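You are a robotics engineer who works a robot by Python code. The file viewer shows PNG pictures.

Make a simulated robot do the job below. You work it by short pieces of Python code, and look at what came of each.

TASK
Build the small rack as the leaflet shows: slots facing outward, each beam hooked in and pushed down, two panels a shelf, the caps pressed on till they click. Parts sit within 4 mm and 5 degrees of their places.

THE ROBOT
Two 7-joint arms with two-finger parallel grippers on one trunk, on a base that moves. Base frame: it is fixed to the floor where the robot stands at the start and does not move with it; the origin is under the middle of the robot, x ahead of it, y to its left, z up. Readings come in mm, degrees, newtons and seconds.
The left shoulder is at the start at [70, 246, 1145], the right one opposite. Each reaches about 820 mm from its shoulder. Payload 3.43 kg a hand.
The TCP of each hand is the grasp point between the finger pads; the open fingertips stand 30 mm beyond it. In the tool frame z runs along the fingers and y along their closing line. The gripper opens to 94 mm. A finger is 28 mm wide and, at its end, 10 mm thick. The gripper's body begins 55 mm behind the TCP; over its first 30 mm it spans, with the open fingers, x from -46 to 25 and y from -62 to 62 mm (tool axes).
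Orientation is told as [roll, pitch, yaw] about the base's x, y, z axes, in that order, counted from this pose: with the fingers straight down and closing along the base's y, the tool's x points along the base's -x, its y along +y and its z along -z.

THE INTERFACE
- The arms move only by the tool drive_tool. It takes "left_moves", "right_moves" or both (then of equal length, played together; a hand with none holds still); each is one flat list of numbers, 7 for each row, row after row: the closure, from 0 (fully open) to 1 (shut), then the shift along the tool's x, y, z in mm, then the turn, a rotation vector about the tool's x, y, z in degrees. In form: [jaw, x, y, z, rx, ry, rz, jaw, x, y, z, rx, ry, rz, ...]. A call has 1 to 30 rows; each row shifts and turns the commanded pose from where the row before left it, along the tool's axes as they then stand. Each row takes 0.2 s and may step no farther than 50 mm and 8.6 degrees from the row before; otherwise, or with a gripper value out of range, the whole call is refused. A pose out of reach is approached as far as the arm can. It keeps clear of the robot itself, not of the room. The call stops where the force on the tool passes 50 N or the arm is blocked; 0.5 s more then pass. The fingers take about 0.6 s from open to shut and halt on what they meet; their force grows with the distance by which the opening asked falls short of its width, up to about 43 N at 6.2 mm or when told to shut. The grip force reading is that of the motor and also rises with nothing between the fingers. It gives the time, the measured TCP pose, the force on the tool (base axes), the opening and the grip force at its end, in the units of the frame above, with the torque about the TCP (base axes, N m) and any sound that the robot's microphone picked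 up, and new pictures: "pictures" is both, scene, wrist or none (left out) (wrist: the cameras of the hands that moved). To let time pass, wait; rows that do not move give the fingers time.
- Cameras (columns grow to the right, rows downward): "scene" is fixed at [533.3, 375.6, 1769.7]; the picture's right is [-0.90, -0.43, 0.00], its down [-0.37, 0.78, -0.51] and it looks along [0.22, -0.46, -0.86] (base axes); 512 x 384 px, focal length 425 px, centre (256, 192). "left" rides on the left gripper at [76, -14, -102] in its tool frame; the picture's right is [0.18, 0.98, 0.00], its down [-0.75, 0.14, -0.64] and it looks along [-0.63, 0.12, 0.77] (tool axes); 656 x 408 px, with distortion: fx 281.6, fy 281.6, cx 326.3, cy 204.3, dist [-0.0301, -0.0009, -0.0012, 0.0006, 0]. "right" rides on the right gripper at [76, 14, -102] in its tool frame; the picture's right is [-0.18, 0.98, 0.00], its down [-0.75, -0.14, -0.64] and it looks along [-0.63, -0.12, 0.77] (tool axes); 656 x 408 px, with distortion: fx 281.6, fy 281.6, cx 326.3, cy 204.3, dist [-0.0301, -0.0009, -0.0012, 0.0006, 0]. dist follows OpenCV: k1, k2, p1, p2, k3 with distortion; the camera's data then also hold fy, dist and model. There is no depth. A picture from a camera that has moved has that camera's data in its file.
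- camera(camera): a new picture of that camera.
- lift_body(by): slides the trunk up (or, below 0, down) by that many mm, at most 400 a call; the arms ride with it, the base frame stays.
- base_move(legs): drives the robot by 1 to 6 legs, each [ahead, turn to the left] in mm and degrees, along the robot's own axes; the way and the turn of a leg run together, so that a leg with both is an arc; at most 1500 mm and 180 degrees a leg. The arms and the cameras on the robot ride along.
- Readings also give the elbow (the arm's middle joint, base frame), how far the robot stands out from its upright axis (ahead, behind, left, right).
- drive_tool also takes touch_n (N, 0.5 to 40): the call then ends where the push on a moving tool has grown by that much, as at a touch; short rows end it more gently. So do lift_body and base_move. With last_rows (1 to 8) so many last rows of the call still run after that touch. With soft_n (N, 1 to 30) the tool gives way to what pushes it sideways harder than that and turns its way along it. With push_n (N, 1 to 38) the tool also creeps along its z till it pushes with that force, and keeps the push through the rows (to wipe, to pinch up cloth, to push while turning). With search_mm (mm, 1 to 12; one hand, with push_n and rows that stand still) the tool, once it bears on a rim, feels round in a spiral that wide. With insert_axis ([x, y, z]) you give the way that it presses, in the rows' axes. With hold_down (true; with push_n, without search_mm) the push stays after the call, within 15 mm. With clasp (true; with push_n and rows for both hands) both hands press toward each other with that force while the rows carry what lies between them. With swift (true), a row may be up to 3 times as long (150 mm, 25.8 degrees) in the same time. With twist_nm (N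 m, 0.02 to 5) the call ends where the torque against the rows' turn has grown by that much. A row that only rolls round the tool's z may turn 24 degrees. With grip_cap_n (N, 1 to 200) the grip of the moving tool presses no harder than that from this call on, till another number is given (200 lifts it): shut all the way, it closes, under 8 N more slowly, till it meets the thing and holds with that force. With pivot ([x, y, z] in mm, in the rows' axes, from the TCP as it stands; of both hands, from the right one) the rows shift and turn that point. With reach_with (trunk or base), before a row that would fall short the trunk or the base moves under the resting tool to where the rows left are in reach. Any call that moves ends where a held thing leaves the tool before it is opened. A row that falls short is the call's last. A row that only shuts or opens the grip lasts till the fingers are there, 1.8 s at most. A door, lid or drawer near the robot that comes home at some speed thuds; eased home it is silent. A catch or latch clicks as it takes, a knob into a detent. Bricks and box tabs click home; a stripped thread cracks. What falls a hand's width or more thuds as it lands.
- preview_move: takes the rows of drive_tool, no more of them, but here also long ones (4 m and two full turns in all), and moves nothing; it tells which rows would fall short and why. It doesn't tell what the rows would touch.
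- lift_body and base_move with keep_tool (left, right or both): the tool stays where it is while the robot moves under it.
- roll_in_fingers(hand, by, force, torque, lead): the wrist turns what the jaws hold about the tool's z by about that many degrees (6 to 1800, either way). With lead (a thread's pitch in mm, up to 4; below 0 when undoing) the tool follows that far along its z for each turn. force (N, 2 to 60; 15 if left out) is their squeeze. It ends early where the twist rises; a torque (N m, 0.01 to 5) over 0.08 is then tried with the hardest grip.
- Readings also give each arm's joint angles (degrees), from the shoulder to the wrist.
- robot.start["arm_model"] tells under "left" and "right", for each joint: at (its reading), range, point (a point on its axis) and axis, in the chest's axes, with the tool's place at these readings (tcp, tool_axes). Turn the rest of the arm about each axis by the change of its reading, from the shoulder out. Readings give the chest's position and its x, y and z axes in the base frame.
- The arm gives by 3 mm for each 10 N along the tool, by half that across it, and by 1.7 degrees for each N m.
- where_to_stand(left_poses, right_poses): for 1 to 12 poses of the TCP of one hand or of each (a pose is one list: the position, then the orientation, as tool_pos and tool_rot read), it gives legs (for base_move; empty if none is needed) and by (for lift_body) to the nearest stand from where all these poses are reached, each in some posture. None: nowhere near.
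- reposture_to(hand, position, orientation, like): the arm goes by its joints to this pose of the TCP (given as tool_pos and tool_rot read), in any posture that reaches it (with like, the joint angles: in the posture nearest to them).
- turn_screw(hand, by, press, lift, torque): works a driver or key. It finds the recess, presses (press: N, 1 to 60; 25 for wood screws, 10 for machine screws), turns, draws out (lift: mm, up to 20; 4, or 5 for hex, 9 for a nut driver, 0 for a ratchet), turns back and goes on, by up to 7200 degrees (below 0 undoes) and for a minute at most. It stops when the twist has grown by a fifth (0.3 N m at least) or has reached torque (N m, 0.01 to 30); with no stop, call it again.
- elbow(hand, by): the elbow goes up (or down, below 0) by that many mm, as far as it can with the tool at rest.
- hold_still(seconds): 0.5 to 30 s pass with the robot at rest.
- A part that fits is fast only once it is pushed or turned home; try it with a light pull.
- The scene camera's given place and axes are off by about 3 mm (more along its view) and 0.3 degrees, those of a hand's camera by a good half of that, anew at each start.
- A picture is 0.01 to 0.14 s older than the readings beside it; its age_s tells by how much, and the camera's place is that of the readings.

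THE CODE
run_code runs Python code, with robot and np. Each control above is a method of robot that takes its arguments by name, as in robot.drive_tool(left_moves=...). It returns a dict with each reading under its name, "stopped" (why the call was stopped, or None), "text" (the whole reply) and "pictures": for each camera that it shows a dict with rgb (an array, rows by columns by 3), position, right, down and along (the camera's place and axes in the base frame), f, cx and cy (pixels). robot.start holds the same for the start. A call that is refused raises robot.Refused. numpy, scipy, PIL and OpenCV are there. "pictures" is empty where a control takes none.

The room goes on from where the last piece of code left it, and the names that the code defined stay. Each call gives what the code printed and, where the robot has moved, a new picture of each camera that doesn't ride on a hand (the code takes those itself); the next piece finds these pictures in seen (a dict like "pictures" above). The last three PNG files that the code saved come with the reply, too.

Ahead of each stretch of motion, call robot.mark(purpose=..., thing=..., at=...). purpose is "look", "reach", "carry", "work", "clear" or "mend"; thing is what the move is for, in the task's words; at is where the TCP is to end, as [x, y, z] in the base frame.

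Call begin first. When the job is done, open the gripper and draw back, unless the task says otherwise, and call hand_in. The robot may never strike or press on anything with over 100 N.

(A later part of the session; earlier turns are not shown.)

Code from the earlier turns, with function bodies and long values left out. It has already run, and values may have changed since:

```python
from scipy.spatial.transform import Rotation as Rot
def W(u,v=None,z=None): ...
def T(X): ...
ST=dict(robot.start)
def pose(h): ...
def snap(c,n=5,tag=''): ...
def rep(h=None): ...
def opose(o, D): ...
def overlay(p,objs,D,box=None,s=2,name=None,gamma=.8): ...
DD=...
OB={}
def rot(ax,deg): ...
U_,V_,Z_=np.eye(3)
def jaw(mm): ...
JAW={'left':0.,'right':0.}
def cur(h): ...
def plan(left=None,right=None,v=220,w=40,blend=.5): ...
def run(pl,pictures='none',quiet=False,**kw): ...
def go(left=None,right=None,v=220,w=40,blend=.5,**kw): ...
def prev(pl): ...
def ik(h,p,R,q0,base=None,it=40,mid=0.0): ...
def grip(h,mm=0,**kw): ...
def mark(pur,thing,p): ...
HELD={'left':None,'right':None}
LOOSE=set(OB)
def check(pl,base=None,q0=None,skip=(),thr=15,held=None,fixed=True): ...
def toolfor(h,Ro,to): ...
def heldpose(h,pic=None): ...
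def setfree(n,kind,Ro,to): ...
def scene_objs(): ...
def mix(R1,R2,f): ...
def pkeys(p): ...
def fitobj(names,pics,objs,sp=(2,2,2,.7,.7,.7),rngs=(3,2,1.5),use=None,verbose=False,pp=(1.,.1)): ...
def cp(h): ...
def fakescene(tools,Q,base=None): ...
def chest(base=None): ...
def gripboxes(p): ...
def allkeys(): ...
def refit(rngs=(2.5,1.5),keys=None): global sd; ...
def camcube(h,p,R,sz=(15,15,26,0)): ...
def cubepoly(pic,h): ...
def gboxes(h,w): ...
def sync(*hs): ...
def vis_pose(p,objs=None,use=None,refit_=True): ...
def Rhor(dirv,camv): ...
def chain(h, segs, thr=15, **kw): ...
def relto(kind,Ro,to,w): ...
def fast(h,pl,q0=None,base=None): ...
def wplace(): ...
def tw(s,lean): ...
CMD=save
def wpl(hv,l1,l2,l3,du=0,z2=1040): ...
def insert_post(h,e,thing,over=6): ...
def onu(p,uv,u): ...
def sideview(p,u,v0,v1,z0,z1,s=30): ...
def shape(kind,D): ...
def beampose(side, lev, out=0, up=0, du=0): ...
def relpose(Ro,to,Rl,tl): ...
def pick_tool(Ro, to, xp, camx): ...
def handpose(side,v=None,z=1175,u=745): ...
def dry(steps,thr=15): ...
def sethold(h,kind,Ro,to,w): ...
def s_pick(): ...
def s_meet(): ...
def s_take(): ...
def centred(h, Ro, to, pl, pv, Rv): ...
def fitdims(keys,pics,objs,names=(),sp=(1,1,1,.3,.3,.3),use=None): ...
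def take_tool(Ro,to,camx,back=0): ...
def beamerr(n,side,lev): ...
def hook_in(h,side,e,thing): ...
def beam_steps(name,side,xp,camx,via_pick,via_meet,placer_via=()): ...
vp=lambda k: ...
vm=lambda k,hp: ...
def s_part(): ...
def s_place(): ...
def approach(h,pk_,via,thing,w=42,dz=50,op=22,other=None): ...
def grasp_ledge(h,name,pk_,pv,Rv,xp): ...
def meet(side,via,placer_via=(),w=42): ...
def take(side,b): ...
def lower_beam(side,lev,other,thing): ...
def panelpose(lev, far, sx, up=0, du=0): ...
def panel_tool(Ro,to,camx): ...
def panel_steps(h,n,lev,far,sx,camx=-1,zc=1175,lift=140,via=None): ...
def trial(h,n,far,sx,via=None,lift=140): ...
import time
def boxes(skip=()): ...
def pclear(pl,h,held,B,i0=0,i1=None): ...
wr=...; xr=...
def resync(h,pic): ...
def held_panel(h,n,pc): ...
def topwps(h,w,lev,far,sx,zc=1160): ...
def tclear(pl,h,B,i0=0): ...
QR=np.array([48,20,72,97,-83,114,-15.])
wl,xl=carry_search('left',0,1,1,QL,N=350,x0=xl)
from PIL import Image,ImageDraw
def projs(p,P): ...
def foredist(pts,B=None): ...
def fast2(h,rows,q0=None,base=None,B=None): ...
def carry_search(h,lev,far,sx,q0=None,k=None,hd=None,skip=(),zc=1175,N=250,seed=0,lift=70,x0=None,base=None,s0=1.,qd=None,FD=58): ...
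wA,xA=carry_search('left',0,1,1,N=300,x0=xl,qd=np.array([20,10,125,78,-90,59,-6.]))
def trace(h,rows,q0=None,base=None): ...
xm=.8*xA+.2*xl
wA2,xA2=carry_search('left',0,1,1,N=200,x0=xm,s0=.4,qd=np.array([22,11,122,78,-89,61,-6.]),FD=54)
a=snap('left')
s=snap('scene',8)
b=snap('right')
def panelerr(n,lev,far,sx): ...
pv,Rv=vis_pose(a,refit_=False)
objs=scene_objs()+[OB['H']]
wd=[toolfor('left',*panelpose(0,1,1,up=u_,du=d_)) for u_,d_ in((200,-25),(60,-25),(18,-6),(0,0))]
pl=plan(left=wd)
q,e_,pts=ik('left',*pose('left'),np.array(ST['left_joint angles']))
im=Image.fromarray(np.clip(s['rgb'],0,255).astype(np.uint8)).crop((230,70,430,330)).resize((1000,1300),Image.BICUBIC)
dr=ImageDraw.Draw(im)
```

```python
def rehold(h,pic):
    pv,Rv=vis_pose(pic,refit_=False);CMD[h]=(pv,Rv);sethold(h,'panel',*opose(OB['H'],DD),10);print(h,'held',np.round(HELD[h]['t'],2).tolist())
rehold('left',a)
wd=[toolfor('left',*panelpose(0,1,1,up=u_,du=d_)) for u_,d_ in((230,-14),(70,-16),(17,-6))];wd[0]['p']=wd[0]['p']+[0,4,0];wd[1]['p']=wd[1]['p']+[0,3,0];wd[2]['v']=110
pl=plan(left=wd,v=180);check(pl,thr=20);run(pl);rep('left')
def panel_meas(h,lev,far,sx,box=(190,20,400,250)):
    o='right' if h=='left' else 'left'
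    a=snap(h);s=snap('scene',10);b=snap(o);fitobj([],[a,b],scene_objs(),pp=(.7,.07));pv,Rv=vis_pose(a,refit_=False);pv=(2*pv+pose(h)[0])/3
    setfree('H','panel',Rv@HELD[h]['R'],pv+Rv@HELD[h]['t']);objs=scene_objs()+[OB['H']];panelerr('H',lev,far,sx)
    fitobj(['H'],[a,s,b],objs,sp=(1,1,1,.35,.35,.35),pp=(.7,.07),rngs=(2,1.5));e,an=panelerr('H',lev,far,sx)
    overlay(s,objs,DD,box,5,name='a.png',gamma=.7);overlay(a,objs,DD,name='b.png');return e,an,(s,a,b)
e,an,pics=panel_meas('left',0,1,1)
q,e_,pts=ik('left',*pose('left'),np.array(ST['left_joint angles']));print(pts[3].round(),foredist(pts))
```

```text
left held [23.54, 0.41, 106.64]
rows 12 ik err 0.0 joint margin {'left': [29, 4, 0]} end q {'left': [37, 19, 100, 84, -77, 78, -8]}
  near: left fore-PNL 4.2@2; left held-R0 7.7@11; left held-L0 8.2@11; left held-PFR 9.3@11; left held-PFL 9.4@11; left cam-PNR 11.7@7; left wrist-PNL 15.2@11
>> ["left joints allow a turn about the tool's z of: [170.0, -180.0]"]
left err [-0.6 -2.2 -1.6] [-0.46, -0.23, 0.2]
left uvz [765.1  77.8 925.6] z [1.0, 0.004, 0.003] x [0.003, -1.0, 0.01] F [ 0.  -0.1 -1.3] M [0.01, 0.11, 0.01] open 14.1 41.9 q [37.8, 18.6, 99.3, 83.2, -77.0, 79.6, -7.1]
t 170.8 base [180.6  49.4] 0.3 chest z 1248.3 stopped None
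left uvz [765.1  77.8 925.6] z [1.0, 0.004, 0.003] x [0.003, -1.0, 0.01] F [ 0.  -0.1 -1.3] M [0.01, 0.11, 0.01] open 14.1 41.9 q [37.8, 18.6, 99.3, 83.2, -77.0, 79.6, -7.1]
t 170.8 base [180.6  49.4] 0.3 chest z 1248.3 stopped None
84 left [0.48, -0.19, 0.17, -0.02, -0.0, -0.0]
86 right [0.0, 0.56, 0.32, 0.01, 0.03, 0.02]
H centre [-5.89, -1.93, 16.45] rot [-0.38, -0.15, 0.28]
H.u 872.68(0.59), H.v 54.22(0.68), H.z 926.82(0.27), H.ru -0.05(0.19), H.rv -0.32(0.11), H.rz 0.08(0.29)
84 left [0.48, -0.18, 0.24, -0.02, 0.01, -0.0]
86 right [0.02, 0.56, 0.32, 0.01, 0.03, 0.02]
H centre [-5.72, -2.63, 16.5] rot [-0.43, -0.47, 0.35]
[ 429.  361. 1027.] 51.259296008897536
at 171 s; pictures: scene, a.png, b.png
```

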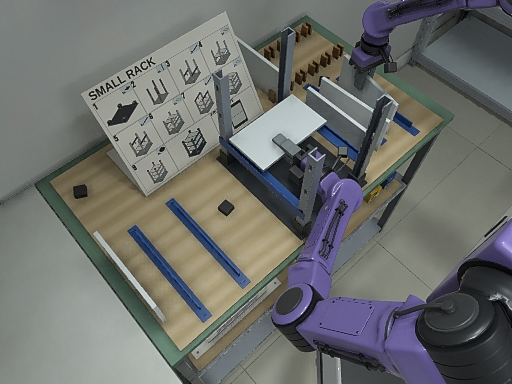

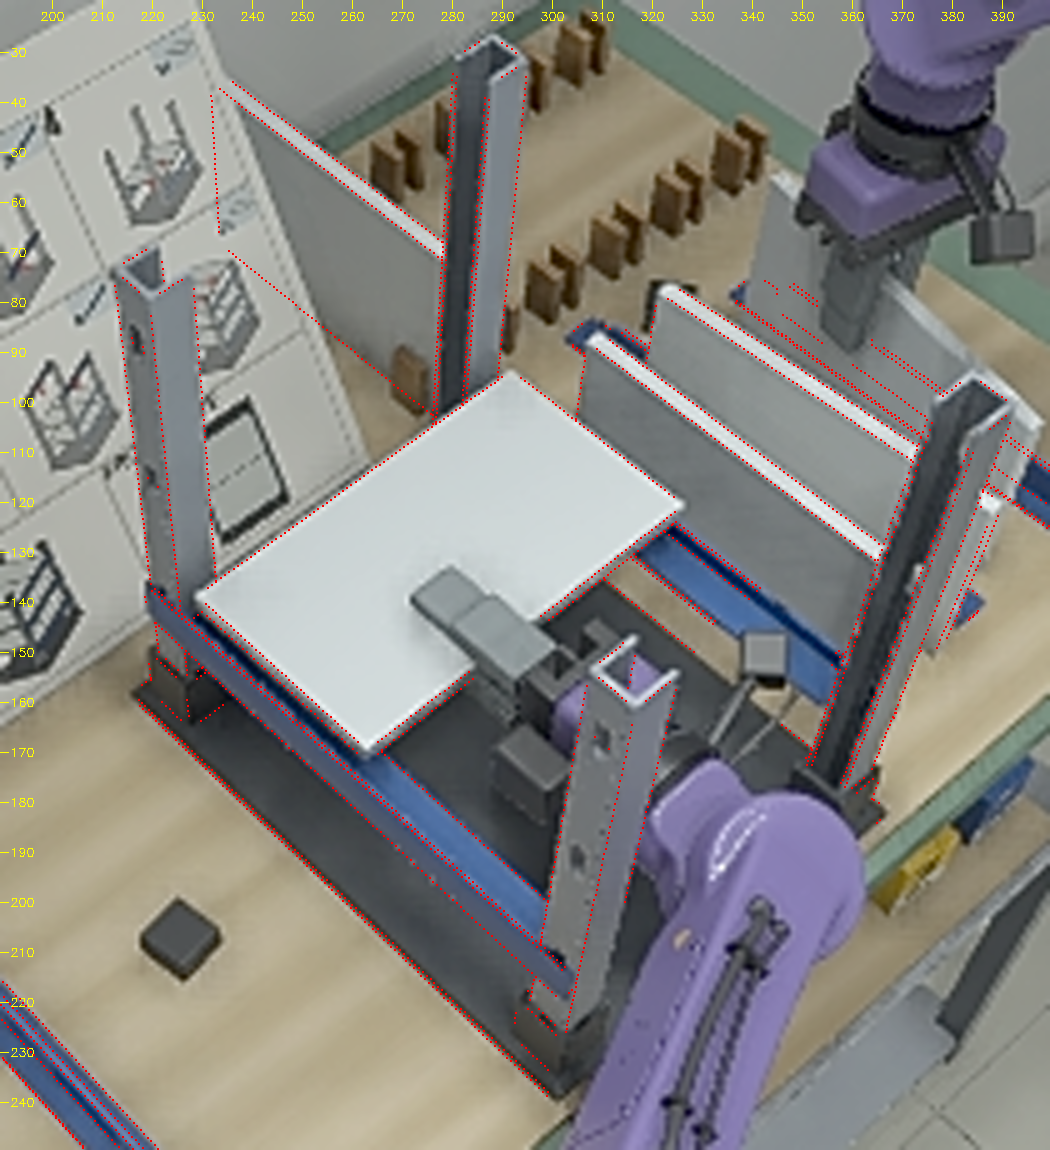

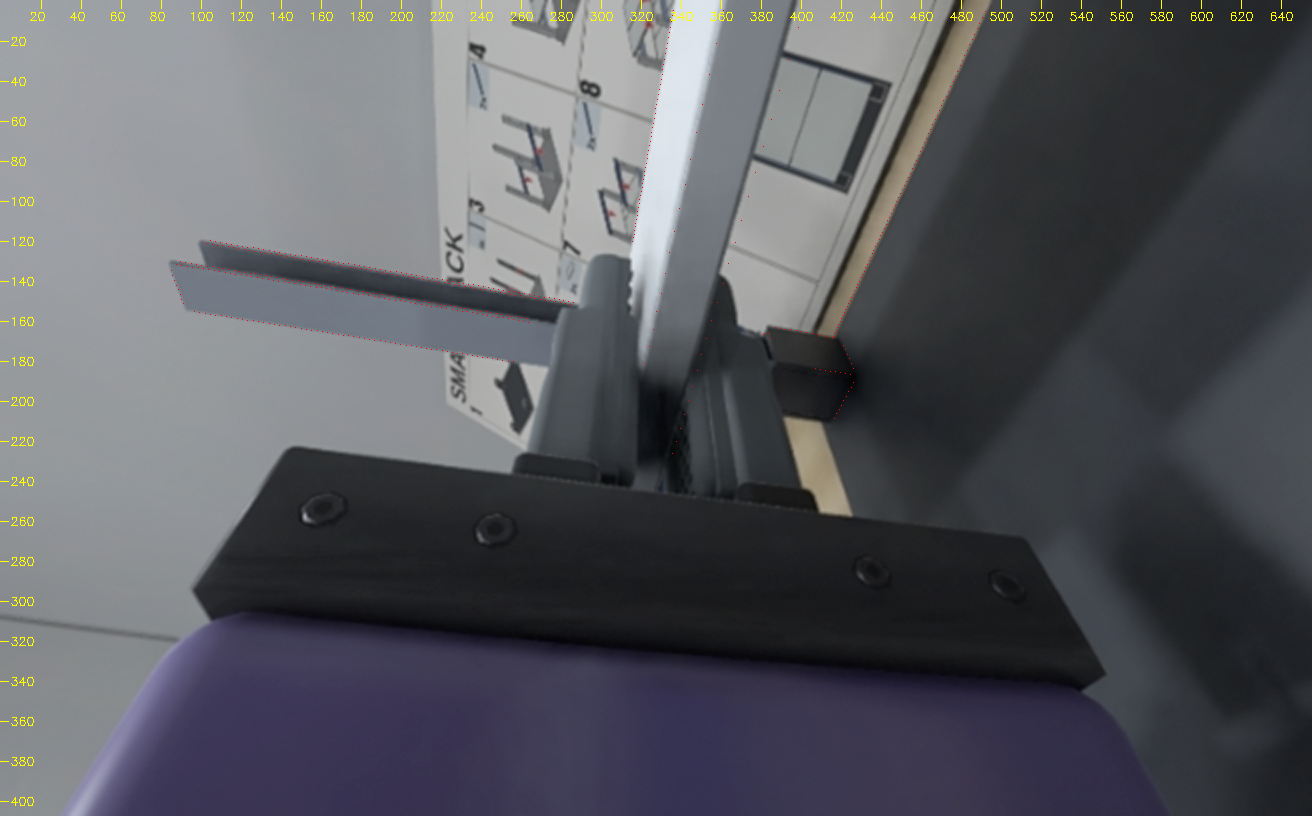

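```python
def set_panel(h,lev,far,sx,e,an,thing,dv=0.2,du=0,mid=12):
    Ro,to=opose(OB['H'],DD);c=T(to+Ro@np.array([0,0,62.]));p0=cp(h);R0=cur(h)[1];m0=T(pose(h)[0])
    Rc_=Rot.from_rotvec(-np.radians(an)*.8).as_matrix();R1=rot(U_,-an[0]*.8)@rot(V_,-an[1]*.8)@rot(Z_,-an[2]*.8)@R0
    p1=p0+(Rc_-np.eye(3))@(m0-c)-e+[du,dv,0]
    mark('carry',thing,p1)
    r=go(**{h:[dict(p=p1+[0,0,min(e[2],mid+2)],R=R1,t=.4),dict(p=p1+[0,0,-3],v=24)]},blend=.01,touch_n=3)
    print('travel',T(pose(h)[0])-m0,'wanted',p1-p0);return r
r=set_panel('left',0,1,1,e,an,'far panel of the lowest shelf');e,an,pics=panel_meas('left',0,1,1)
```

```text
>> ["left joints allow a turn about the tool's z of: [170.0, -170.0]", "stopped in row 6 (left hand): the force on the tool changed by as much as was asked; the commanded pose now lies on the row's line, as far along as the tool got"]
left err [-1.  -2.1  0.4] [-0.3, -0.41, -0.02]
left uvz [770.6  81.  908.6] z [1.0, -0.005, 0.0] x [-0.005, -1.0, 0.002] F [0.1 0.7 0.7] M [-0.01, -0.01, 0.02] open 14.1 42.2 q [37.3, 17.5, 99.2, 78.8, -77.9, 76.9, -3.3]
t 172.8 base [180.6  49.4] 0.3 chest z 1248.4 stopped stopped in row 6 (left hand): the force on the tool changed by as much as was asked; the commanded pose now lies on the row's line, as far along as the tool got
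travel [  5.5   3.2 -17. ] wanted [  5.8   3.1 -16.1]
87 left [1.17, -0.47, -0.22, 0.0, 0.04, -0.03]
89 right [-0.02, 0.59, 0.37, 0.01, 0.02, 0.02]
H centre [0.31, 0.88, -1.09] rot [0.09, -0.1, -0.27]
H.u 879.21(0.57), H.v 57.05(0.77), H.z 909.27(0.27), H.ru -0.05(0.22), H.rv -0.31(0.12), H.rz -0.00(0.29)
87 left [1.1, -0.5, -0.27, 0.0, 0.05, -0.03]
89 right [-0.02, 0.58, 0.37, 0.01, 0.02, 0.02]
H centre [0.81, 0.89, -0.98] rot [0.04, -0.41, -0.27]
at 173 s; pictures: scene, a.png, b.png
```

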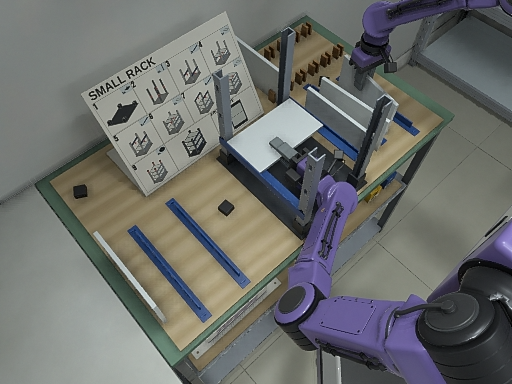

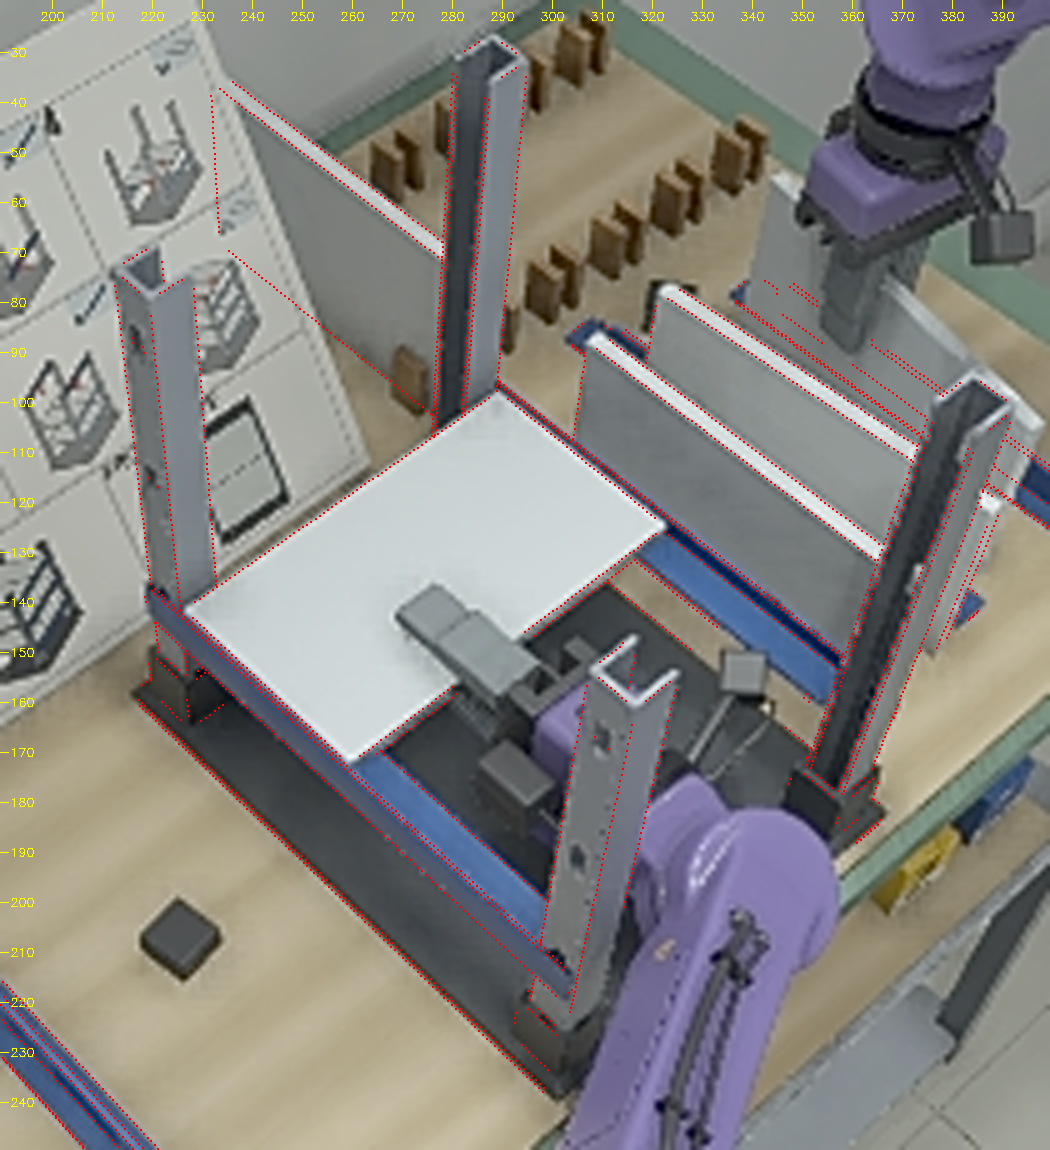

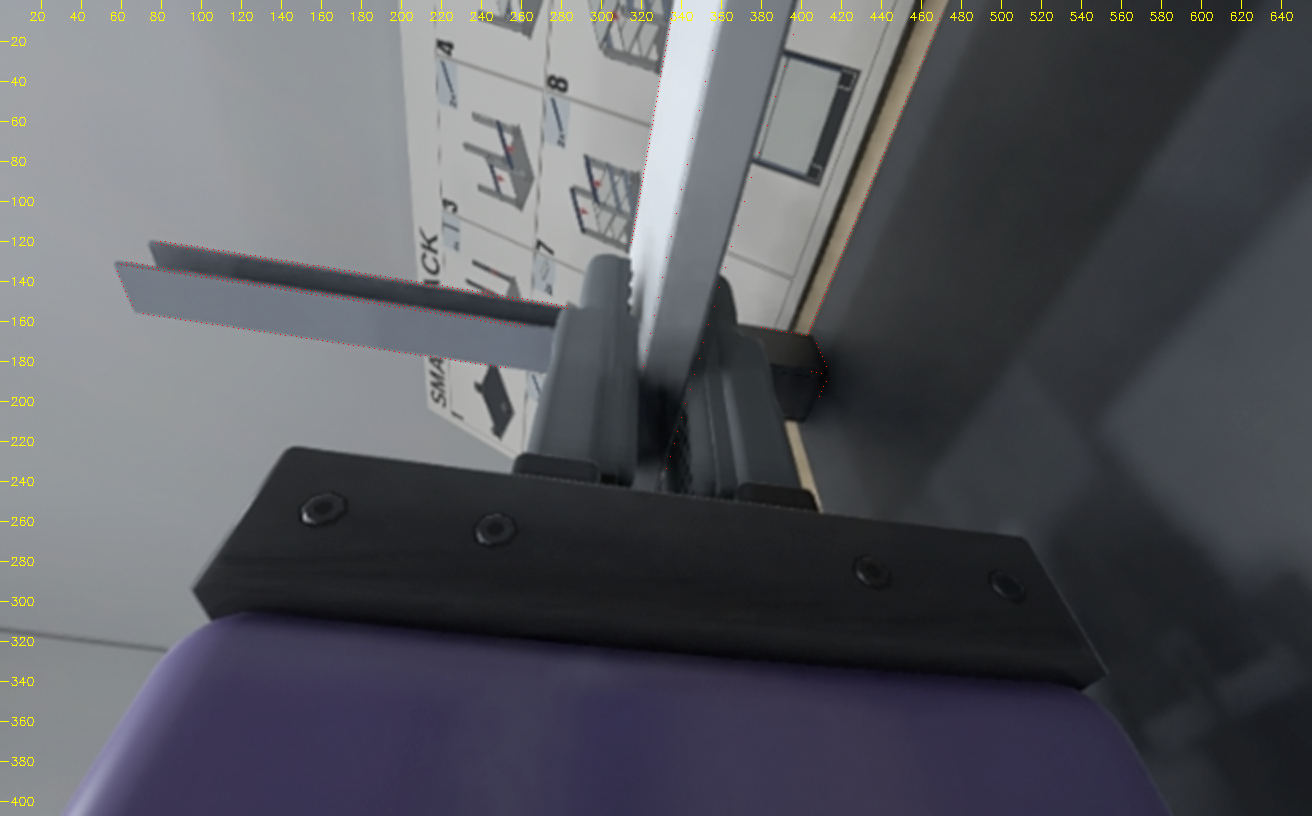

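```python
setfree('S0f','panel',*opose(OB['H'],DD));LOOSE.add('S0f');sync('left')
def path_search(h,pre,via,post,qd,q0=None,N=250,seed=0,x0=None,s0=1.,base=None,skip=(),extraB=(),i0=0,i1=None,wq=.5,TC=22,held=None,w=42,start=None):
    rng=np.random.default_rng(seed);B=boxes(skip)+list(extraB);n=len(via)*6;save=dict(CMD)
    if start is not None: CMD[h]=(W(*start['p']),start['R'])
    def wps(x): return list(pre)+[dict(v_,p=v_['p']+x[6*i:6*i+3]*35,R=Rot.from_rotvec(np.radians(x[6*i+3:6*i+6]*15)).as_matrix()@v_['R']) for i,v_ in enumerate(via)]+list(post)
    def cost(x,pr=False):
        pl=plan(**{h:wps(x)},w=w);rows=pl[h];nr=len(rows);q,mm,me,dq,fd,pts=fast2(h,rows,q0,base,B[:4]);c2=tclear({h:rows[i0:i1]},h,B);c=99 if held is None else pclear({h:rows[i0:i1]},h,held,B)
        L=sum(np.linalg.norm(rows[i+1][0]-rows[i][0]) for i in range(nr-1))
        J=max(0,44-fd)*3+max(0,TC-c2)*4+max(0,25-c)*4+max(0,dq-14)*2+max(0,12-mm)*3+me*5+nr*1.5+L*.05+.2*x@x+wq*np.linalg.norm(q-qd)
        if pr: print(h,'end q',np.round(q).astype(int),'elbow',pts[3].round(),'clear',round(c2),round(c),'fore',round(fd),'margin',round(mm),'dq',round(dq),'err',round(me,1),'rows',nr,'L',round(L),'J',round(J,1))
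        return J
    try:
        m=np.zeros(n) if x0 is None else x0.copy();sg=np.ones(n)*s0;best=(cost(m),m);t0=time.time()
        for it in range(N//25):
            X=m+sg*rng.standard_normal((25,n));C=np.array([cost(x) for x in X]);o=np.argsort(C)[:6]
            if C[o[0]]<best[0]: best=(C[o[0]],X[o[0]])
            sg=.7*sg+.3*np.sqrt(((X[o]-m)**2).mean(0));m=X[o].mean(0)
        cost(best[1],True);ww=wps(best[1]);print('time',round(time.time()-t0),[np.round(x['p']).tolist() for x in ww if 'p' in x])
    finally: CMD.update(save)
    return ww,best[1]
pk1=pick_tool(*opose(OB['m1'],DD),-42,-1);print(pk1['p'],T(pk1['R'][:,0]))
p0=cp('left');R0=cur('left')[1];hv=dict(pk1,p=pk1['p']+[0,0,50],j=jaw(22))
pre=[dict(p=p0+[-60,4,0],v=150),dict(p=p0+[-150,8,12]),dict(p=p0+[-205,12,30])]
via=[dict(p=np.array([560,200,980.]),R=mix(R0,pk1['R'],.3)),dict(p=np.array([630,320,980.]),R=mix(R0,pk1['R'],.7))]
TAB=[(np.array([870,130,780.]),np.array([300,570,30.]))]
wo,xo=path_search('left',pre,via,[dict(pk1,p=pk1['p']+[0,0,95],j=jaw(22)),hv],np.array([88,33,60,68,-57,-70,52.]),N=400,extraB=TAB,i0=7)
```

```text
[703.7 352.8 845.3] [-1.  0.  0.]
left end q [100  47  48  89 -63 -66  55] elbow [ 461.  497. 1267.] clear 31 99 fore 51 margin 12 dq 16 err 0.0 rows 28 L 601 J 98.1
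time 27 [[711.0, 85.0, 909.0], [621.0, 89.0, 921.0], [566.0, 93.0, 939.0], [512.0, 181.0, 889.0], [644.0, 252.0, 939.0], [704.0, 353.0, 940.0], [704.0, 353.0, 895.0]]
at 173 s; pictures: none, as the robot has not moved
```

```python
wR,xR=carry_search('right',0,0,-1,N=350,x0=xr,s0=.8,qd=QR,FD=58)
```

```text
right top q [110  16  59 128 -38 131 -15] end q [ 80  -3  36  98 -57 138   1] elbow [ 530. -164. 1172.] clear 33 21 fore 82 margin 13 dq 14 rows 24 L 668 J 89.0
time 24 [[792.0, -255.0, 987.0], [814.0, -291.0, 1120.0], [731.0, -11.0, 1289.0], [660.0, 33.0, 1203.0], [660.0, 33.0, 1160.0]]
at 173 s; pictures: none, as the robot has not moved
```

```python
p0r=cp('right');R0r=cur('right')[1]
aR=toolfor('right',*panelpose(0,0,-1,up=250,du=16));bR=toolfor('right',*panelpose(0,0,-1,up=120,du=16));cR=toolfor('right',*panelpose(0,0,-1,up=17,du=8))
viaR=[dict(p=np.array([800,-265,1125.]),R=wr[1]['R']),dict(p=np.array([700,-70,1200.]),R=wr[2]['R'])]
wR,xR=path_search('right',[dict(p=p0r+[0,0,70])],viaR,[aR,dict(aR,p=aR['p']-[0,0,40])],np.array([62,27,95,125,-68,120,-45.]),N=400,held=HELD['right'],i0=2,i1=-3,s0=.7,TC=20)
via=[dict(p=np.array([540,190,950.]),R=wo[3]['R']),dict(p=np.array([630,300,955.]),R=wo[4]['R'])]
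wo2,xo2=path_search('left',pre[:2]+[dict(p=p0+[-200,14,25])],via,[dict(pk1,p=pk1['p']+[-8,-5,85],j=jaw(22)),hv],np.array([88,33,60,68,-57,-70,52.]),N=300,extraB=TAB,i0=7,s0=.5)
```

```text
right end q [ 70  27  82 125 -67 124 -40] elbow [ 504. -301. 1151.] clear 24 48 fore 99 margin 15 dq 15 err 0.0 rows 28 L 764 J 96.0
time 25 [[792.0, -255.0, 987.0], [837.0, -269.0, 1107.0], [705.0, 11.0, 1338.0], [662.0, 33.0, 1160.0], [662.0, 33.0, 1120.0]]
left end q [ 97  49  53  89 -65 -69  56] elbow [ 456.  502. 1256.] clear 27 99 fore 51 margin 15 dq 14 err 0.0 rows 30 L 565 J 90.7
time 19 [[711.0, 85.0, 909.0], [621.0, 89.0, 921.0], [571.0, 95.0, 934.0], [540.0, 156.0, 888.0], [620.0, 294.0, 957.0], [696.0, 348.0, 930.0], [704.0, 353.0, 895.0]]
at 173 s; pictures: none, as the robot has not moved
```

```python
HL=HELD['left'];HELD['left']=None;j0=JAW['left'];JAW['left']=jaw(32)
pl=plan(left=wo2,right=wR,w=42);trace('left',pl['left']);trace('right',pl['right']);check(pl,thr=30)
HELD['left']=HL;JAW['left']=j0
```

```text
0 [764.  81. 909.] [ 37  18  99  80 -78  78  -4] [ 423.  359. 1024.] 51
2 [717.  84. 910.] [ 33  22  98  89 -83  84  -9] [ 403.  379. 1015.] 90
4 [638.  89. 919.] [ 26  27  96 103 -92  93 -17] [ 368.  404. 1005.] 161
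6 [576.  98. 929.] [ 21  34  93 115 -96  95 -22] [ 341.  436. 1009.] 217
8 [563. 110. 923.] [ 27  46  87 123 -82  79 -15] [ 348.  485. 1049.] 217
10 [557. 122. 913.] [ 35  57  83 128 -68  57  -6] [ 351.  524. 1097.] 205
12 [551. 134. 904.] [ 44  65  80 128 -54  31   0] [ 349.  548. 1137.] 193
14 [545. 146. 895.] [ 59  67  71 125 -36   6   0] [ 360.  555. 1169.] 180
16 [552. 175. 899.] [ 74  68  61 119 -26 -18   3] [ 372.  557. 1199.] 182
18 [588. 239. 930.] [ 77  72  67 109 -18 -46  -1] [ 356.  566. 1212.] 233
20 [623. 293. 952.] [ 82  72  69  99 -16 -65   0] [ 363.  565. 1221.] 278
22 [645. 312. 948.] [ 90  70  66  99 -33 -64  16] [ 375.  560. 1235.] 265
24 [666. 326. 941.] [ 96  64  61  99 -49 -65  35] [ 397.  548. 1250.] 237
26 [686. 341. 932.] [101  56  56  97 -60 -70  52] [ 429.  526. 1265.] 207
28 [702. 352. 904.] [ 98  50  53  91 -65 -70  57] [ 453.  505. 1261.] 199
29 [704. 353. 895.] [ 97  49  53  89 -65 -69  56] [ 456.  502. 1256.] 200
0 [ 792. -255.  926.] [110  17  14  64  -9 -57  32] [ 523. -271. 1316.] 219
2 [ 796. -256.  986.] [118  19  14  68  -8 -62  31] [ 509. -281. 1352.] 229
4 [ 817. -263. 1055.] [122  25  20  64  -6 -70  19] [ 492. -309. 1365.] 274
6 [ 830. -258. 1111.] [125  31  27  62  -2 -73  10] [ 475. -333. 1371.] 319
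8 [ 816. -225. 1144.] [133  40  28  78  -5 -57   7] [ 437. -370. 1388.] 337
10 [ 799. -189. 1173.] [140  49  29  93  -8 -38   3] [ 401. -402. 1386.] 311
12 [ 782. -153. 1203.] [142  57  32 106 -10 -19  -2] [ 377. -429. 1367.] 277
14 [ 765. -117. 1232.] [132  65  46 116 -14   1 -11] [ 369. -449. 1328.] 236
16 [ 748.  -81. 1262.] [107  68  72 124 -29  21 -12] [ 382. -453. 1279.] 190
18 [ 732.  -45. 1292.] [ 97  61  80 127 -47  46 -10] [ 415. -434. 1263.] 141
20 [ 715.   -9. 1321.] [ 91  50  84 126 -62  71 -17] [ 461. -396. 1251.] 105
22 [ 699.   14. 1309.] [ 86  40  86 126 -68  91 -27] [ 491. -359. 1231.] 99
24 [ 683.   22. 1247.] [ 80  35  86 129 -65 106 -37] [ 501. -336. 1204.] 110
26 [ 668.   30. 1184.] [ 75  30  86 129 -65 120 -43] [ 507. -312. 1176.] 114
28 [ 662.   33. 1129.] [ 70  27  83 126 -67 124 -41] [ 504. -301. 1154.] 112
29 [ 662.   33. 1120.] [ 70  27  82 125 -67 124 -40] [ 503. -301. 1150.] 112
rows 30 ik err 0.0 joint margin {'left': [15, 4, 11], 'right': [15, 4, 24]} end q {'left': [97, 49, 53, 89, -65, -69, 56], 'right': [70, 27, 82, 125, -67, 124, -40]}
  near: left fore-PNL 5.0@0; right held-table 8.7@0; right held-m4 9.1@0; left body-PNL 10.5@3; left tip-S0f 10.9@1; left finger-S0f 10.9@1; left cam-PNR 12.4@1; left wrist-PNL 13.5@0; right held-m5 13.6@0; left tip-PNL 13.6@17; left cam-R0 13.8@0; left body-L0 14.4@2; left tip-L0 14.5@17; right body-PNR 15.9@27; left fore-L0 17.8@0; right held-PNL 18.8@29; right held-PNR 19.4@29; left finger-PNL 20.4@17; left finger-L0 26.1@17; left flange-PNL 26.2@2; right held-c4 26.2@0; left wrist-B 28.2@0; left tip-B 30.0@12
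at 173 s; pictures: none, as the robot has not moved
```

```python
wo3=[dict(x) for x in wo2];wo3[2]['p']=wo3[2]['p']+[-8,0,-8];wo3[3]['p']=wo3[3]['p']+[-14,8,22]
wR2=[dict(x) for x in wR[:3]]+[dict(aR,p=aR['p']+[0,0,20]),dict(aR,p=aR['p']-[0,0,40])];wR2[2]['p']=np.array([712,-5,1265.])
HELD['left']=None;j0=JAW['left'];JAW['left']=jaw(32)
pl=plan(left=wo3,right=wR2,w=42);trace('left',pl['left'][10:],q0=[35,57,83,128,-68,57,-6]);trace('right',pl['right']);check(pl,thr=30);r=prev(pl)
HELD['left']=HL;JAW['left']=j0
```

```text
0 [547. 124. 919.] [ 34  58  83 130 -70  59  -7] [ 346.  527. 1097.] 217
2 [540. 138. 916.] [ 43  67  80 132 -55  33  -1] [ 340.  553. 1142.] 206
4 [532. 152. 913.] [ 60  71  70 130 -32   8  -5] [ 345.  564. 1180.] 195
6 [538. 179. 916.] [ 87  70  49 124 -20 -15  -3] [ 367.  563. 1222.] 192
8 [581. 240. 938.] [ 90  72  53 111 -13 -44  -5] [ 358.  567. 1231.] 235
10 [622. 293. 953.] [ 94  70  55  99 -11 -62  -4] [ 371.  562. 1240.] 278
12 [645. 312. 948.] [102  67  50  99 -27 -59  11] [ 385.  555. 1258.] 265
14 [666. 326. 941.] [110  59  43  99 -42 -58  29] [ 411.  537. 1284.] 237
16 [686. 341. 932.] [114  49  36  97 -52 -59  45] [ 445.  504. 1309.] 207
18 [702. 352. 904.] [110  41  34  91 -55 -58  50] [ 472.  477. 1304.] 199
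19 [704. 353. 895.] [109  41  35  89 -56 -57  49] [ 475.  475. 1298.] 200
0 [ 792. -255.  926.] [110  17  14  64  -9 -57  32] [ 523. -271. 1316.] 219
2 [ 796. -256.  987.] [118  19  14  68  -8 -62  31] [ 508. -281. 1352.] 229
4 [ 818. -263. 1058.] [122  26  21  64  -5 -70  19] [ 491. -309. 1365.] 276
6 [ 830. -258. 1110.] [125  32  27  63  -2 -72   9] [ 474. -335. 1371.] 319
8 [ 816. -225. 1134.] [133  41  28  79  -5 -55   5] [ 437. -373. 1383.] 333
10 [ 800. -191. 1154.] [137  50  30  94  -8 -35   0] [ 403. -408. 1375.] 301
12 [ 783. -156. 1175.] [135  60  36 106 -10 -16  -9] [ 381. -437. 1345.] 262
14 [ 767. -122. 1195.] [112  70  62 116 -14   2 -21] [ 372. -457. 1281.] 217
16 [ 751.  -87. 1216.] [ 74  69  99 123 -40  21 -14] [ 379. -454. 1216.] 163
18 [ 734.  -53. 1237.] [ 62  60 106 125 -61  42 -12] [ 405. -431. 1177.] 104
20 [ 718.  -19. 1256.] [ 56  48 108 123 -78  61 -17] [ 436. -389. 1136.] 48
22 [ 701.    4. 1246.] [ 52  39 109 124 -78  75 -29] [ 448. -354. 1106.] 65
24 [ 683.   17. 1215.] [ 47  32 110 128 -71  89 -45] [ 449. -324. 1079.] 106
26 [ 666.   30. 1179.] [ 43  25 111 129 -71 104 -56] [ 446. -290. 1055.] 127
28 [ 662.   33. 1129.] [ 39  25 108 126 -74 105 -52] [ 431. -289. 1041.] 133
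29 [ 662.   33. 1120.] [ 39  25 107 125 -75 104 -50] [ 429. -291. 1039.] 134
rows 30 ik err 0.0 joint margin {'left': [12, 4, 12], 'right': [15, 4, 25]} end q {'left': [108, 41, 35, 89, -56, -57, 50], 'right': [39, 25, 107, 125, -75, 104, -50]}
  near: right wrist-PNR -6.4@21; right fore-PNR -2.4@21; left fore-PNL 5.0@0; right flange-PNR 5.4@20; right held-table 8.9@0; right held-m4 9.3@0; left body-PNL 10.5@3; left tip-S0f 10.9@1; left finger-S0f 10.9@1; left cam-PNR 12.4@1; left wrist-PNL 13.5@0; right held-m5 13.7@0; left cam-R0 13.8@0; left body-L0 14.4@2; right body-PNR 16.5@29; left fore-L0 17.8@0; right held-PNL 18.8@29; right held-PNR 19.4@29; right cam-PNR 21.8@18; left tip-PNL 24.6@17; left flange-PNL 26.2@2; right held-c4 26.2@0; left tip-L0 27.9@17; left wrist-B 28.2@0; left finger-PNL 30.0@17
30 rows: every row is in reach
at 173 s; pictures: scene
```

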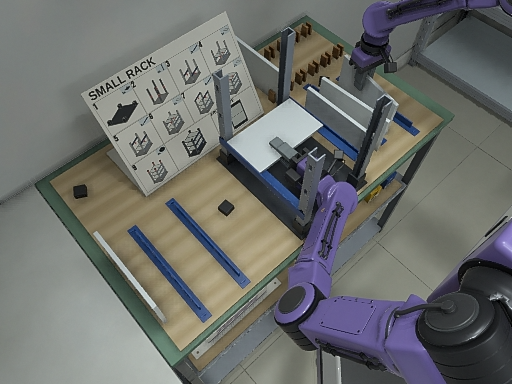

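```python
print([np.round(T(x['R'][:,2]),2).tolist() for x in wR[1:3]],[np.round(T(x['R'][:,0]),2).tolist() for x in wR[1:3]])
res=[]
for yaw,til,z2,u1 in[(35,90,1205,810),(45,90,1205,810),(25,90,1205,810),(40,85,1195,810),(40,95,1215,810),(50,85,1200,830),(30,95,1215,790),(55,90,1205,790)]:
    R2=rot(Z_,yaw)@rot(V_,90-til)@aR['R'];R1=mix(R0r,R2,.35)
    w_=[dict(p=p0r+[0,0,70]),dict(p=np.array([u1,-250,1125.]),R=R1),dict(p=np.array([750,-75,z2*1.]),R=R2),dict(aR,p=aR['p']+[0,0,35]),dict(aR,p=aR['p']-[0,0,40])]
    rows=plan(right=w_,w=42)['right'];q,mm,me,dq,fd,pts=fast2('right',rows);print(yaw,til,np.round(q).astype(int),pts[3].round(),round(mm),round(dq),round(fd),'tool',round(tclear({'right':rows[2:-3]},'right',boxes())),'panel',round(pclear({'right':rows[2:-3]},'right',HELD['right'],boxes())),len(rows));res.append(w_)
```

```text
[[0.1, 0.27, -0.96], [0.74, 0.26, 0.62]] [[-0.97, -0.18, -0.16], [-0.13, 0.96, -0.25]]
35 90 [102  16  57 125 -47 133 -18] [ 533. -249. 1292.] 10 24 110 tool 19 panel 9 22
45 90 [ 64  28  87 125 -69 121 -42] [ 492. -303. 1127.] 9 29 110 tool 18 panel 13 23
25 90 [117   5  48 125 -29 129   2] [ 519. -195. 1362.] 11 22 106 tool 19 panel 8 22
40 85 [102  16  57 125 -47 133 -17] [ 533. -248. 1294.] 9 23 112 tool 17 panel 13 22
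40 95 [ 62  28  89 125 -70 120 -43] [ 488. -303. 1120.] 10 32 108 tool 19 panel 10 23
50 85 [ 73  27  80 125 -66 126 -39] [ 509. -299. 1163.] 9 23 111 tool 18 panel 18 23
30 95 [104  15  56 125 -45 133 -15] [ 533. -243. 1303.] 11 24 105 tool 20 panel 7 22
55 90 [ 29  22 114 125 -76  96 -53] [ 397. -276. 1010.] 9 34 111 tool 18 panel 17 24
at 173 s; pictures: none, as the robot has not moved
```

```python
R2=rot(Z_,52)@rot(V_,7)@aR['R'];R1=mix(R0r,R2,.35)
viaR=[dict(p=np.array([810,-265,1150.]),R=R1),dict(p=np.array([755,-95,1215.]),R=R2)]
wR3,xR3=path_search('right',[dict(p=p0r+[0,0,70])],viaR,[dict(aR,p=aR['p']+[0,0,45]),dict(aR,p=aR['p']-[0,0,40])],np.array([66,27,86,125,-68,122,-41.]),N=250,held=HELD['right'],i0=2,i1=-4,s0=.3,TC=20,wq=.25)
print([np.round(T(x['R'][:,2]),2).tolist() for x in wR3[1:3]])
HELD['left']=None;j0=JAW['left'];JAW['left']=jaw(32)
pl=plan(left=wo3,right=wR3,w=42);trace('right',pl['right']);check(pl,thr=30);r=prev(pl)
HELD['left']=HL;JAW['left']=j0
```

```text
right end q [ 69  27  83 125 -68 123 -41] elbow [ 502. -301. 1146.] clear 28 29 fore 113 margin 10 dq 20 err 0.0 rows 24 L 635 J 88.2
time 15 [[792.0, -255.0, 987.0], [781.0, -273.0, 1147.0], [758.0, -46.0, 1211.0], [662.0, 33.0, 1205.0], [662.0, 33.0, 1120.0]]
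[[0.25, 0.39, -0.89], [0.53, 0.84, -0.1]]
0 [ 792. -255.  924.] [110  17  14  64  -9 -57  32] [ 524. -271. 1315.] 219
2 [ 791. -256.  976.] [117  18  13  69  -8 -60  33] [ 510. -278. 1350.] 226
4 [ 788. -261. 1043.] [128  26  14  76  -7 -61  30] [ 477. -313. 1389.] 277
6 [ 783. -268. 1109.] [138  35  16  81  -4 -62  26] [ 435. -353. 1408.] 337
8 [ 779. -249. 1152.] [143  42  19  86  -1 -59  24] [ 406. -381. 1409.] 352
10 [ 774. -200. 1167.] [144  48  23  93   1 -48  21] [ 394. -400. 1397.] 324
12 [ 768. -150. 1181.] [140  53  31 100   4 -36  14] [ 390. -417. 1375.] 287
14 [ 763. -100. 1195.] [129  58  44 106   8 -23   3] [ 396. -430. 1339.] 242
16 [ 756.  -54. 1208.] [107  62  68 112  15  -9 -15] [ 409. -436. 1285.] 190
18 [ 738.  -30. 1209.] [ 81  63  95 122   7  16 -27] [ 409. -438. 1226.] 146
20 [ 717.  -12. 1208.] [ 71  58 103 130 -12  45 -27] [ 423. -423. 1197.] 117
22 [ 696.    5. 1207.] [ 70  48 101 134 -29  75 -32] [ 455. -390. 1180.] 119
24 [ 675.   22. 1206.] [ 72  35  97 133 -47 107 -42] [ 492. -338. 1172.] 131
26 [ 662.   33. 1177.] [ 71  28  91 129 -62 124 -48] [ 507. -303. 1162.] 119
28 [ 662.   33. 1127.] [ 67  28  85 126 -68 123 -42] [ 499. -302. 1142.] 114
29 [ 662.   33. 1120.] [ 67  28  85 125 -68 122 -41] [ 498. -302. 1139.] 114
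rows 30 ik err 0.0 joint margin {'left': [12, 4, 12], 'right': [10, 4, 23]} end q {'left': [108, 41, 35, 89, -56, -57, 50], 'right': [67, 28, 85, 125, -68, 122, -41]}
  near: left fore-PNL 5.0@0; right held-table 7.2@0; right held-m4 8.1@0; left body-PNL 10.5@3; left tip-S0f 10.9@1; left finger-S0f 10.9@1; left cam-PNR 12.4@1; right held-m5 12.9@0; left wrist-PNL 13.5@0; left cam-R0 13.8@0; left body-L0 14.4@2; right body-PNR 16.5@29; left fore-L0 17.8@0; right held-PNL 18.8@29; right held-PNR 19.4@29; left tip-PNL 24.6@17; left flange-PNL 26.2@2; right held-c4 26.2@0; left tip-L0 27.9@17; left wrist-B 28.2@0; left finger-PNL 30.0@17
30 rows: every row is in reach
at 173 s; pictures: scene
```

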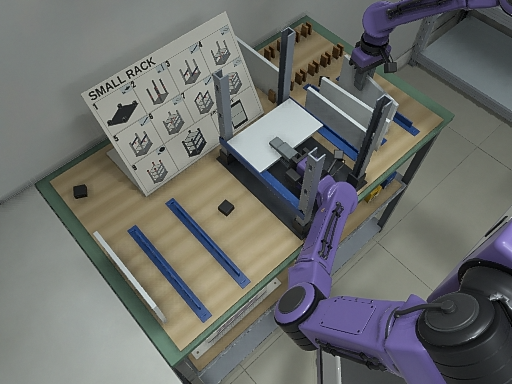

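```python
mark('clear','far panel of the lowest shelf: let go',wo3[0]['p'])
grip('left',32);HELD['left']=None
wR4=wR3[:-1]+[dict(aR,p=aR['p']+[0,0,8])]
pl=plan(left=wo3,right=wR4,w=42);check(pl,thr=12)
mark('carry','near panel of the lowest shelf (the other hand goes on to the next beam)',toolfor('right',*panelpose(0,0,-1))['p']);run(pl);rep()
a=snap('right');s=snap('scene',8);b=snap('left')
fitobj([],[a,b],scene_objs(),pp=(.7,.07));pv,Rv=vis_pose(a,refit_=False);print(T(pv))
setfree('H','panel',Rv@HELD['right']['R'],pv+Rv@HELD['right']['t']);objs=scene_objs()+[OB['H']];panelerr('H',0,0,-1)
fitobj(['H'],[a,s],objs,sp=(1.5,1.5,1,.5,.5,.5),pp=(.7,.07),rngs=(2,1.5));panelerr('H',0,0,-1)
overlay(s,objs,DD,(150,0,450,260),4,name='a.png');overlay(b,objs,DD,name='b.png')
```

```text
left grip 31.9 0.1 F [-0.2 -0.1 -0.6] stopped None
rows 30 ik err 0.0 joint margin {'left': [12, 4, 12], 'right': [10, 4, 24]} end q {'left': [108, 41, 35, 89, -56, -57, 50], 'right': [70, 28, 90, 129, -64, 125, -47]}
  near: left fore-PNL 4.9@0; right held-table 6.8@0; right held-m4 7.9@0; left body-PNL 10.5@3; left tip-S0f 10.9@1; left finger-S0f 10.9@1
>> ["left joints allow a turn about the tool's z of: [230.0, -200.0]", "right joints allow a turn about the tool's z of: [240.0, -210.0]"]
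left err [-0.9  1.5  0.9] [-78.64, -51.72, 52.4]
left uvz [702.8 354.4 896.2] z [0.92, -0.391, -0.004] x [-0.391, -0.92, 0.005] F [-0.9  0.2 -0.6] M [-0.04, 0.02, 0.0] open 22.8 0.0 q [110.7, 38.8, 30.9, 89.8, -52.8, -54.5, 47.4]
t 179.9 base [180.6  49.4] 0.3 chest z 1248.9 stopped None
right err [-0.4 -1.3 -1.8] [-52.59, 78.39, -51.91]
right uvz [ 661.3   31.9 1166. ] z [0.006, -0.92, -0.391] x [-0.004, 0.391, -0.921] F [ 0.1 -0.2 -1.8] M [-0.01, 0.05, 0.03] open 13.9 41.9 q [71.2, 27.5, 88.5, 128.7, -64.1, 125.7, -46.8]
t 179.9 base [180.6  49.4] 0.3 chest z 1248.9 stopped None
left uvz [702.8 354.4 896.2] z [0.92, -0.391, -0.004] x [-0.391, -0.92, 0.005] F [-0.9  0.2 -0.6] M [-0.04, 0.02, 0.0] open 22.8 0.0 q [110.7, 38.8, 30.9, 89.8, -52.8, -54.5, 47.4]
right uvz [ 661.3   31.9 1166. ] z [0.006, -0.92, -0.391] x [-0.004, 0.391, -0.921] F [ 0.1 -0.2 -1.8] M [-0.01, 0.05, 0.03] open 13.9 41.9 q [71.2, 27.5, 88.5, 128.7, -64.1, 125.7, -46.8]
t 179.9 base [180.6  49.4] 0.3 chest z 1248.9 stopped None
90 right [0.3, 0.66, -0.61, -0.02, 0.03, 0.01]
92 left [-0.36, -0.23, -0.18, 0.02, 0.01, 0.02]
[ 663.2   33.4 1167.4]
H centre [17.49, 0.33, 257.57] rot [-0.03, 0.02, 0.02]
H.u 769.88(0.64), H.v 57.05(0.98), H.z 1167.19(0.67), H.ru 0.02(0.42), H.rv -0.04(0.30), H.rz 0.10(0.38)
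90 right [0.3, 0.66, -0.6, -0.02, 0.03, 0.01]
H centre [17.48, 0.63, 257.36] rot [-0.01, -0.02, 0.12]
at 180 s; pictures: scene, a.png, b.png
```

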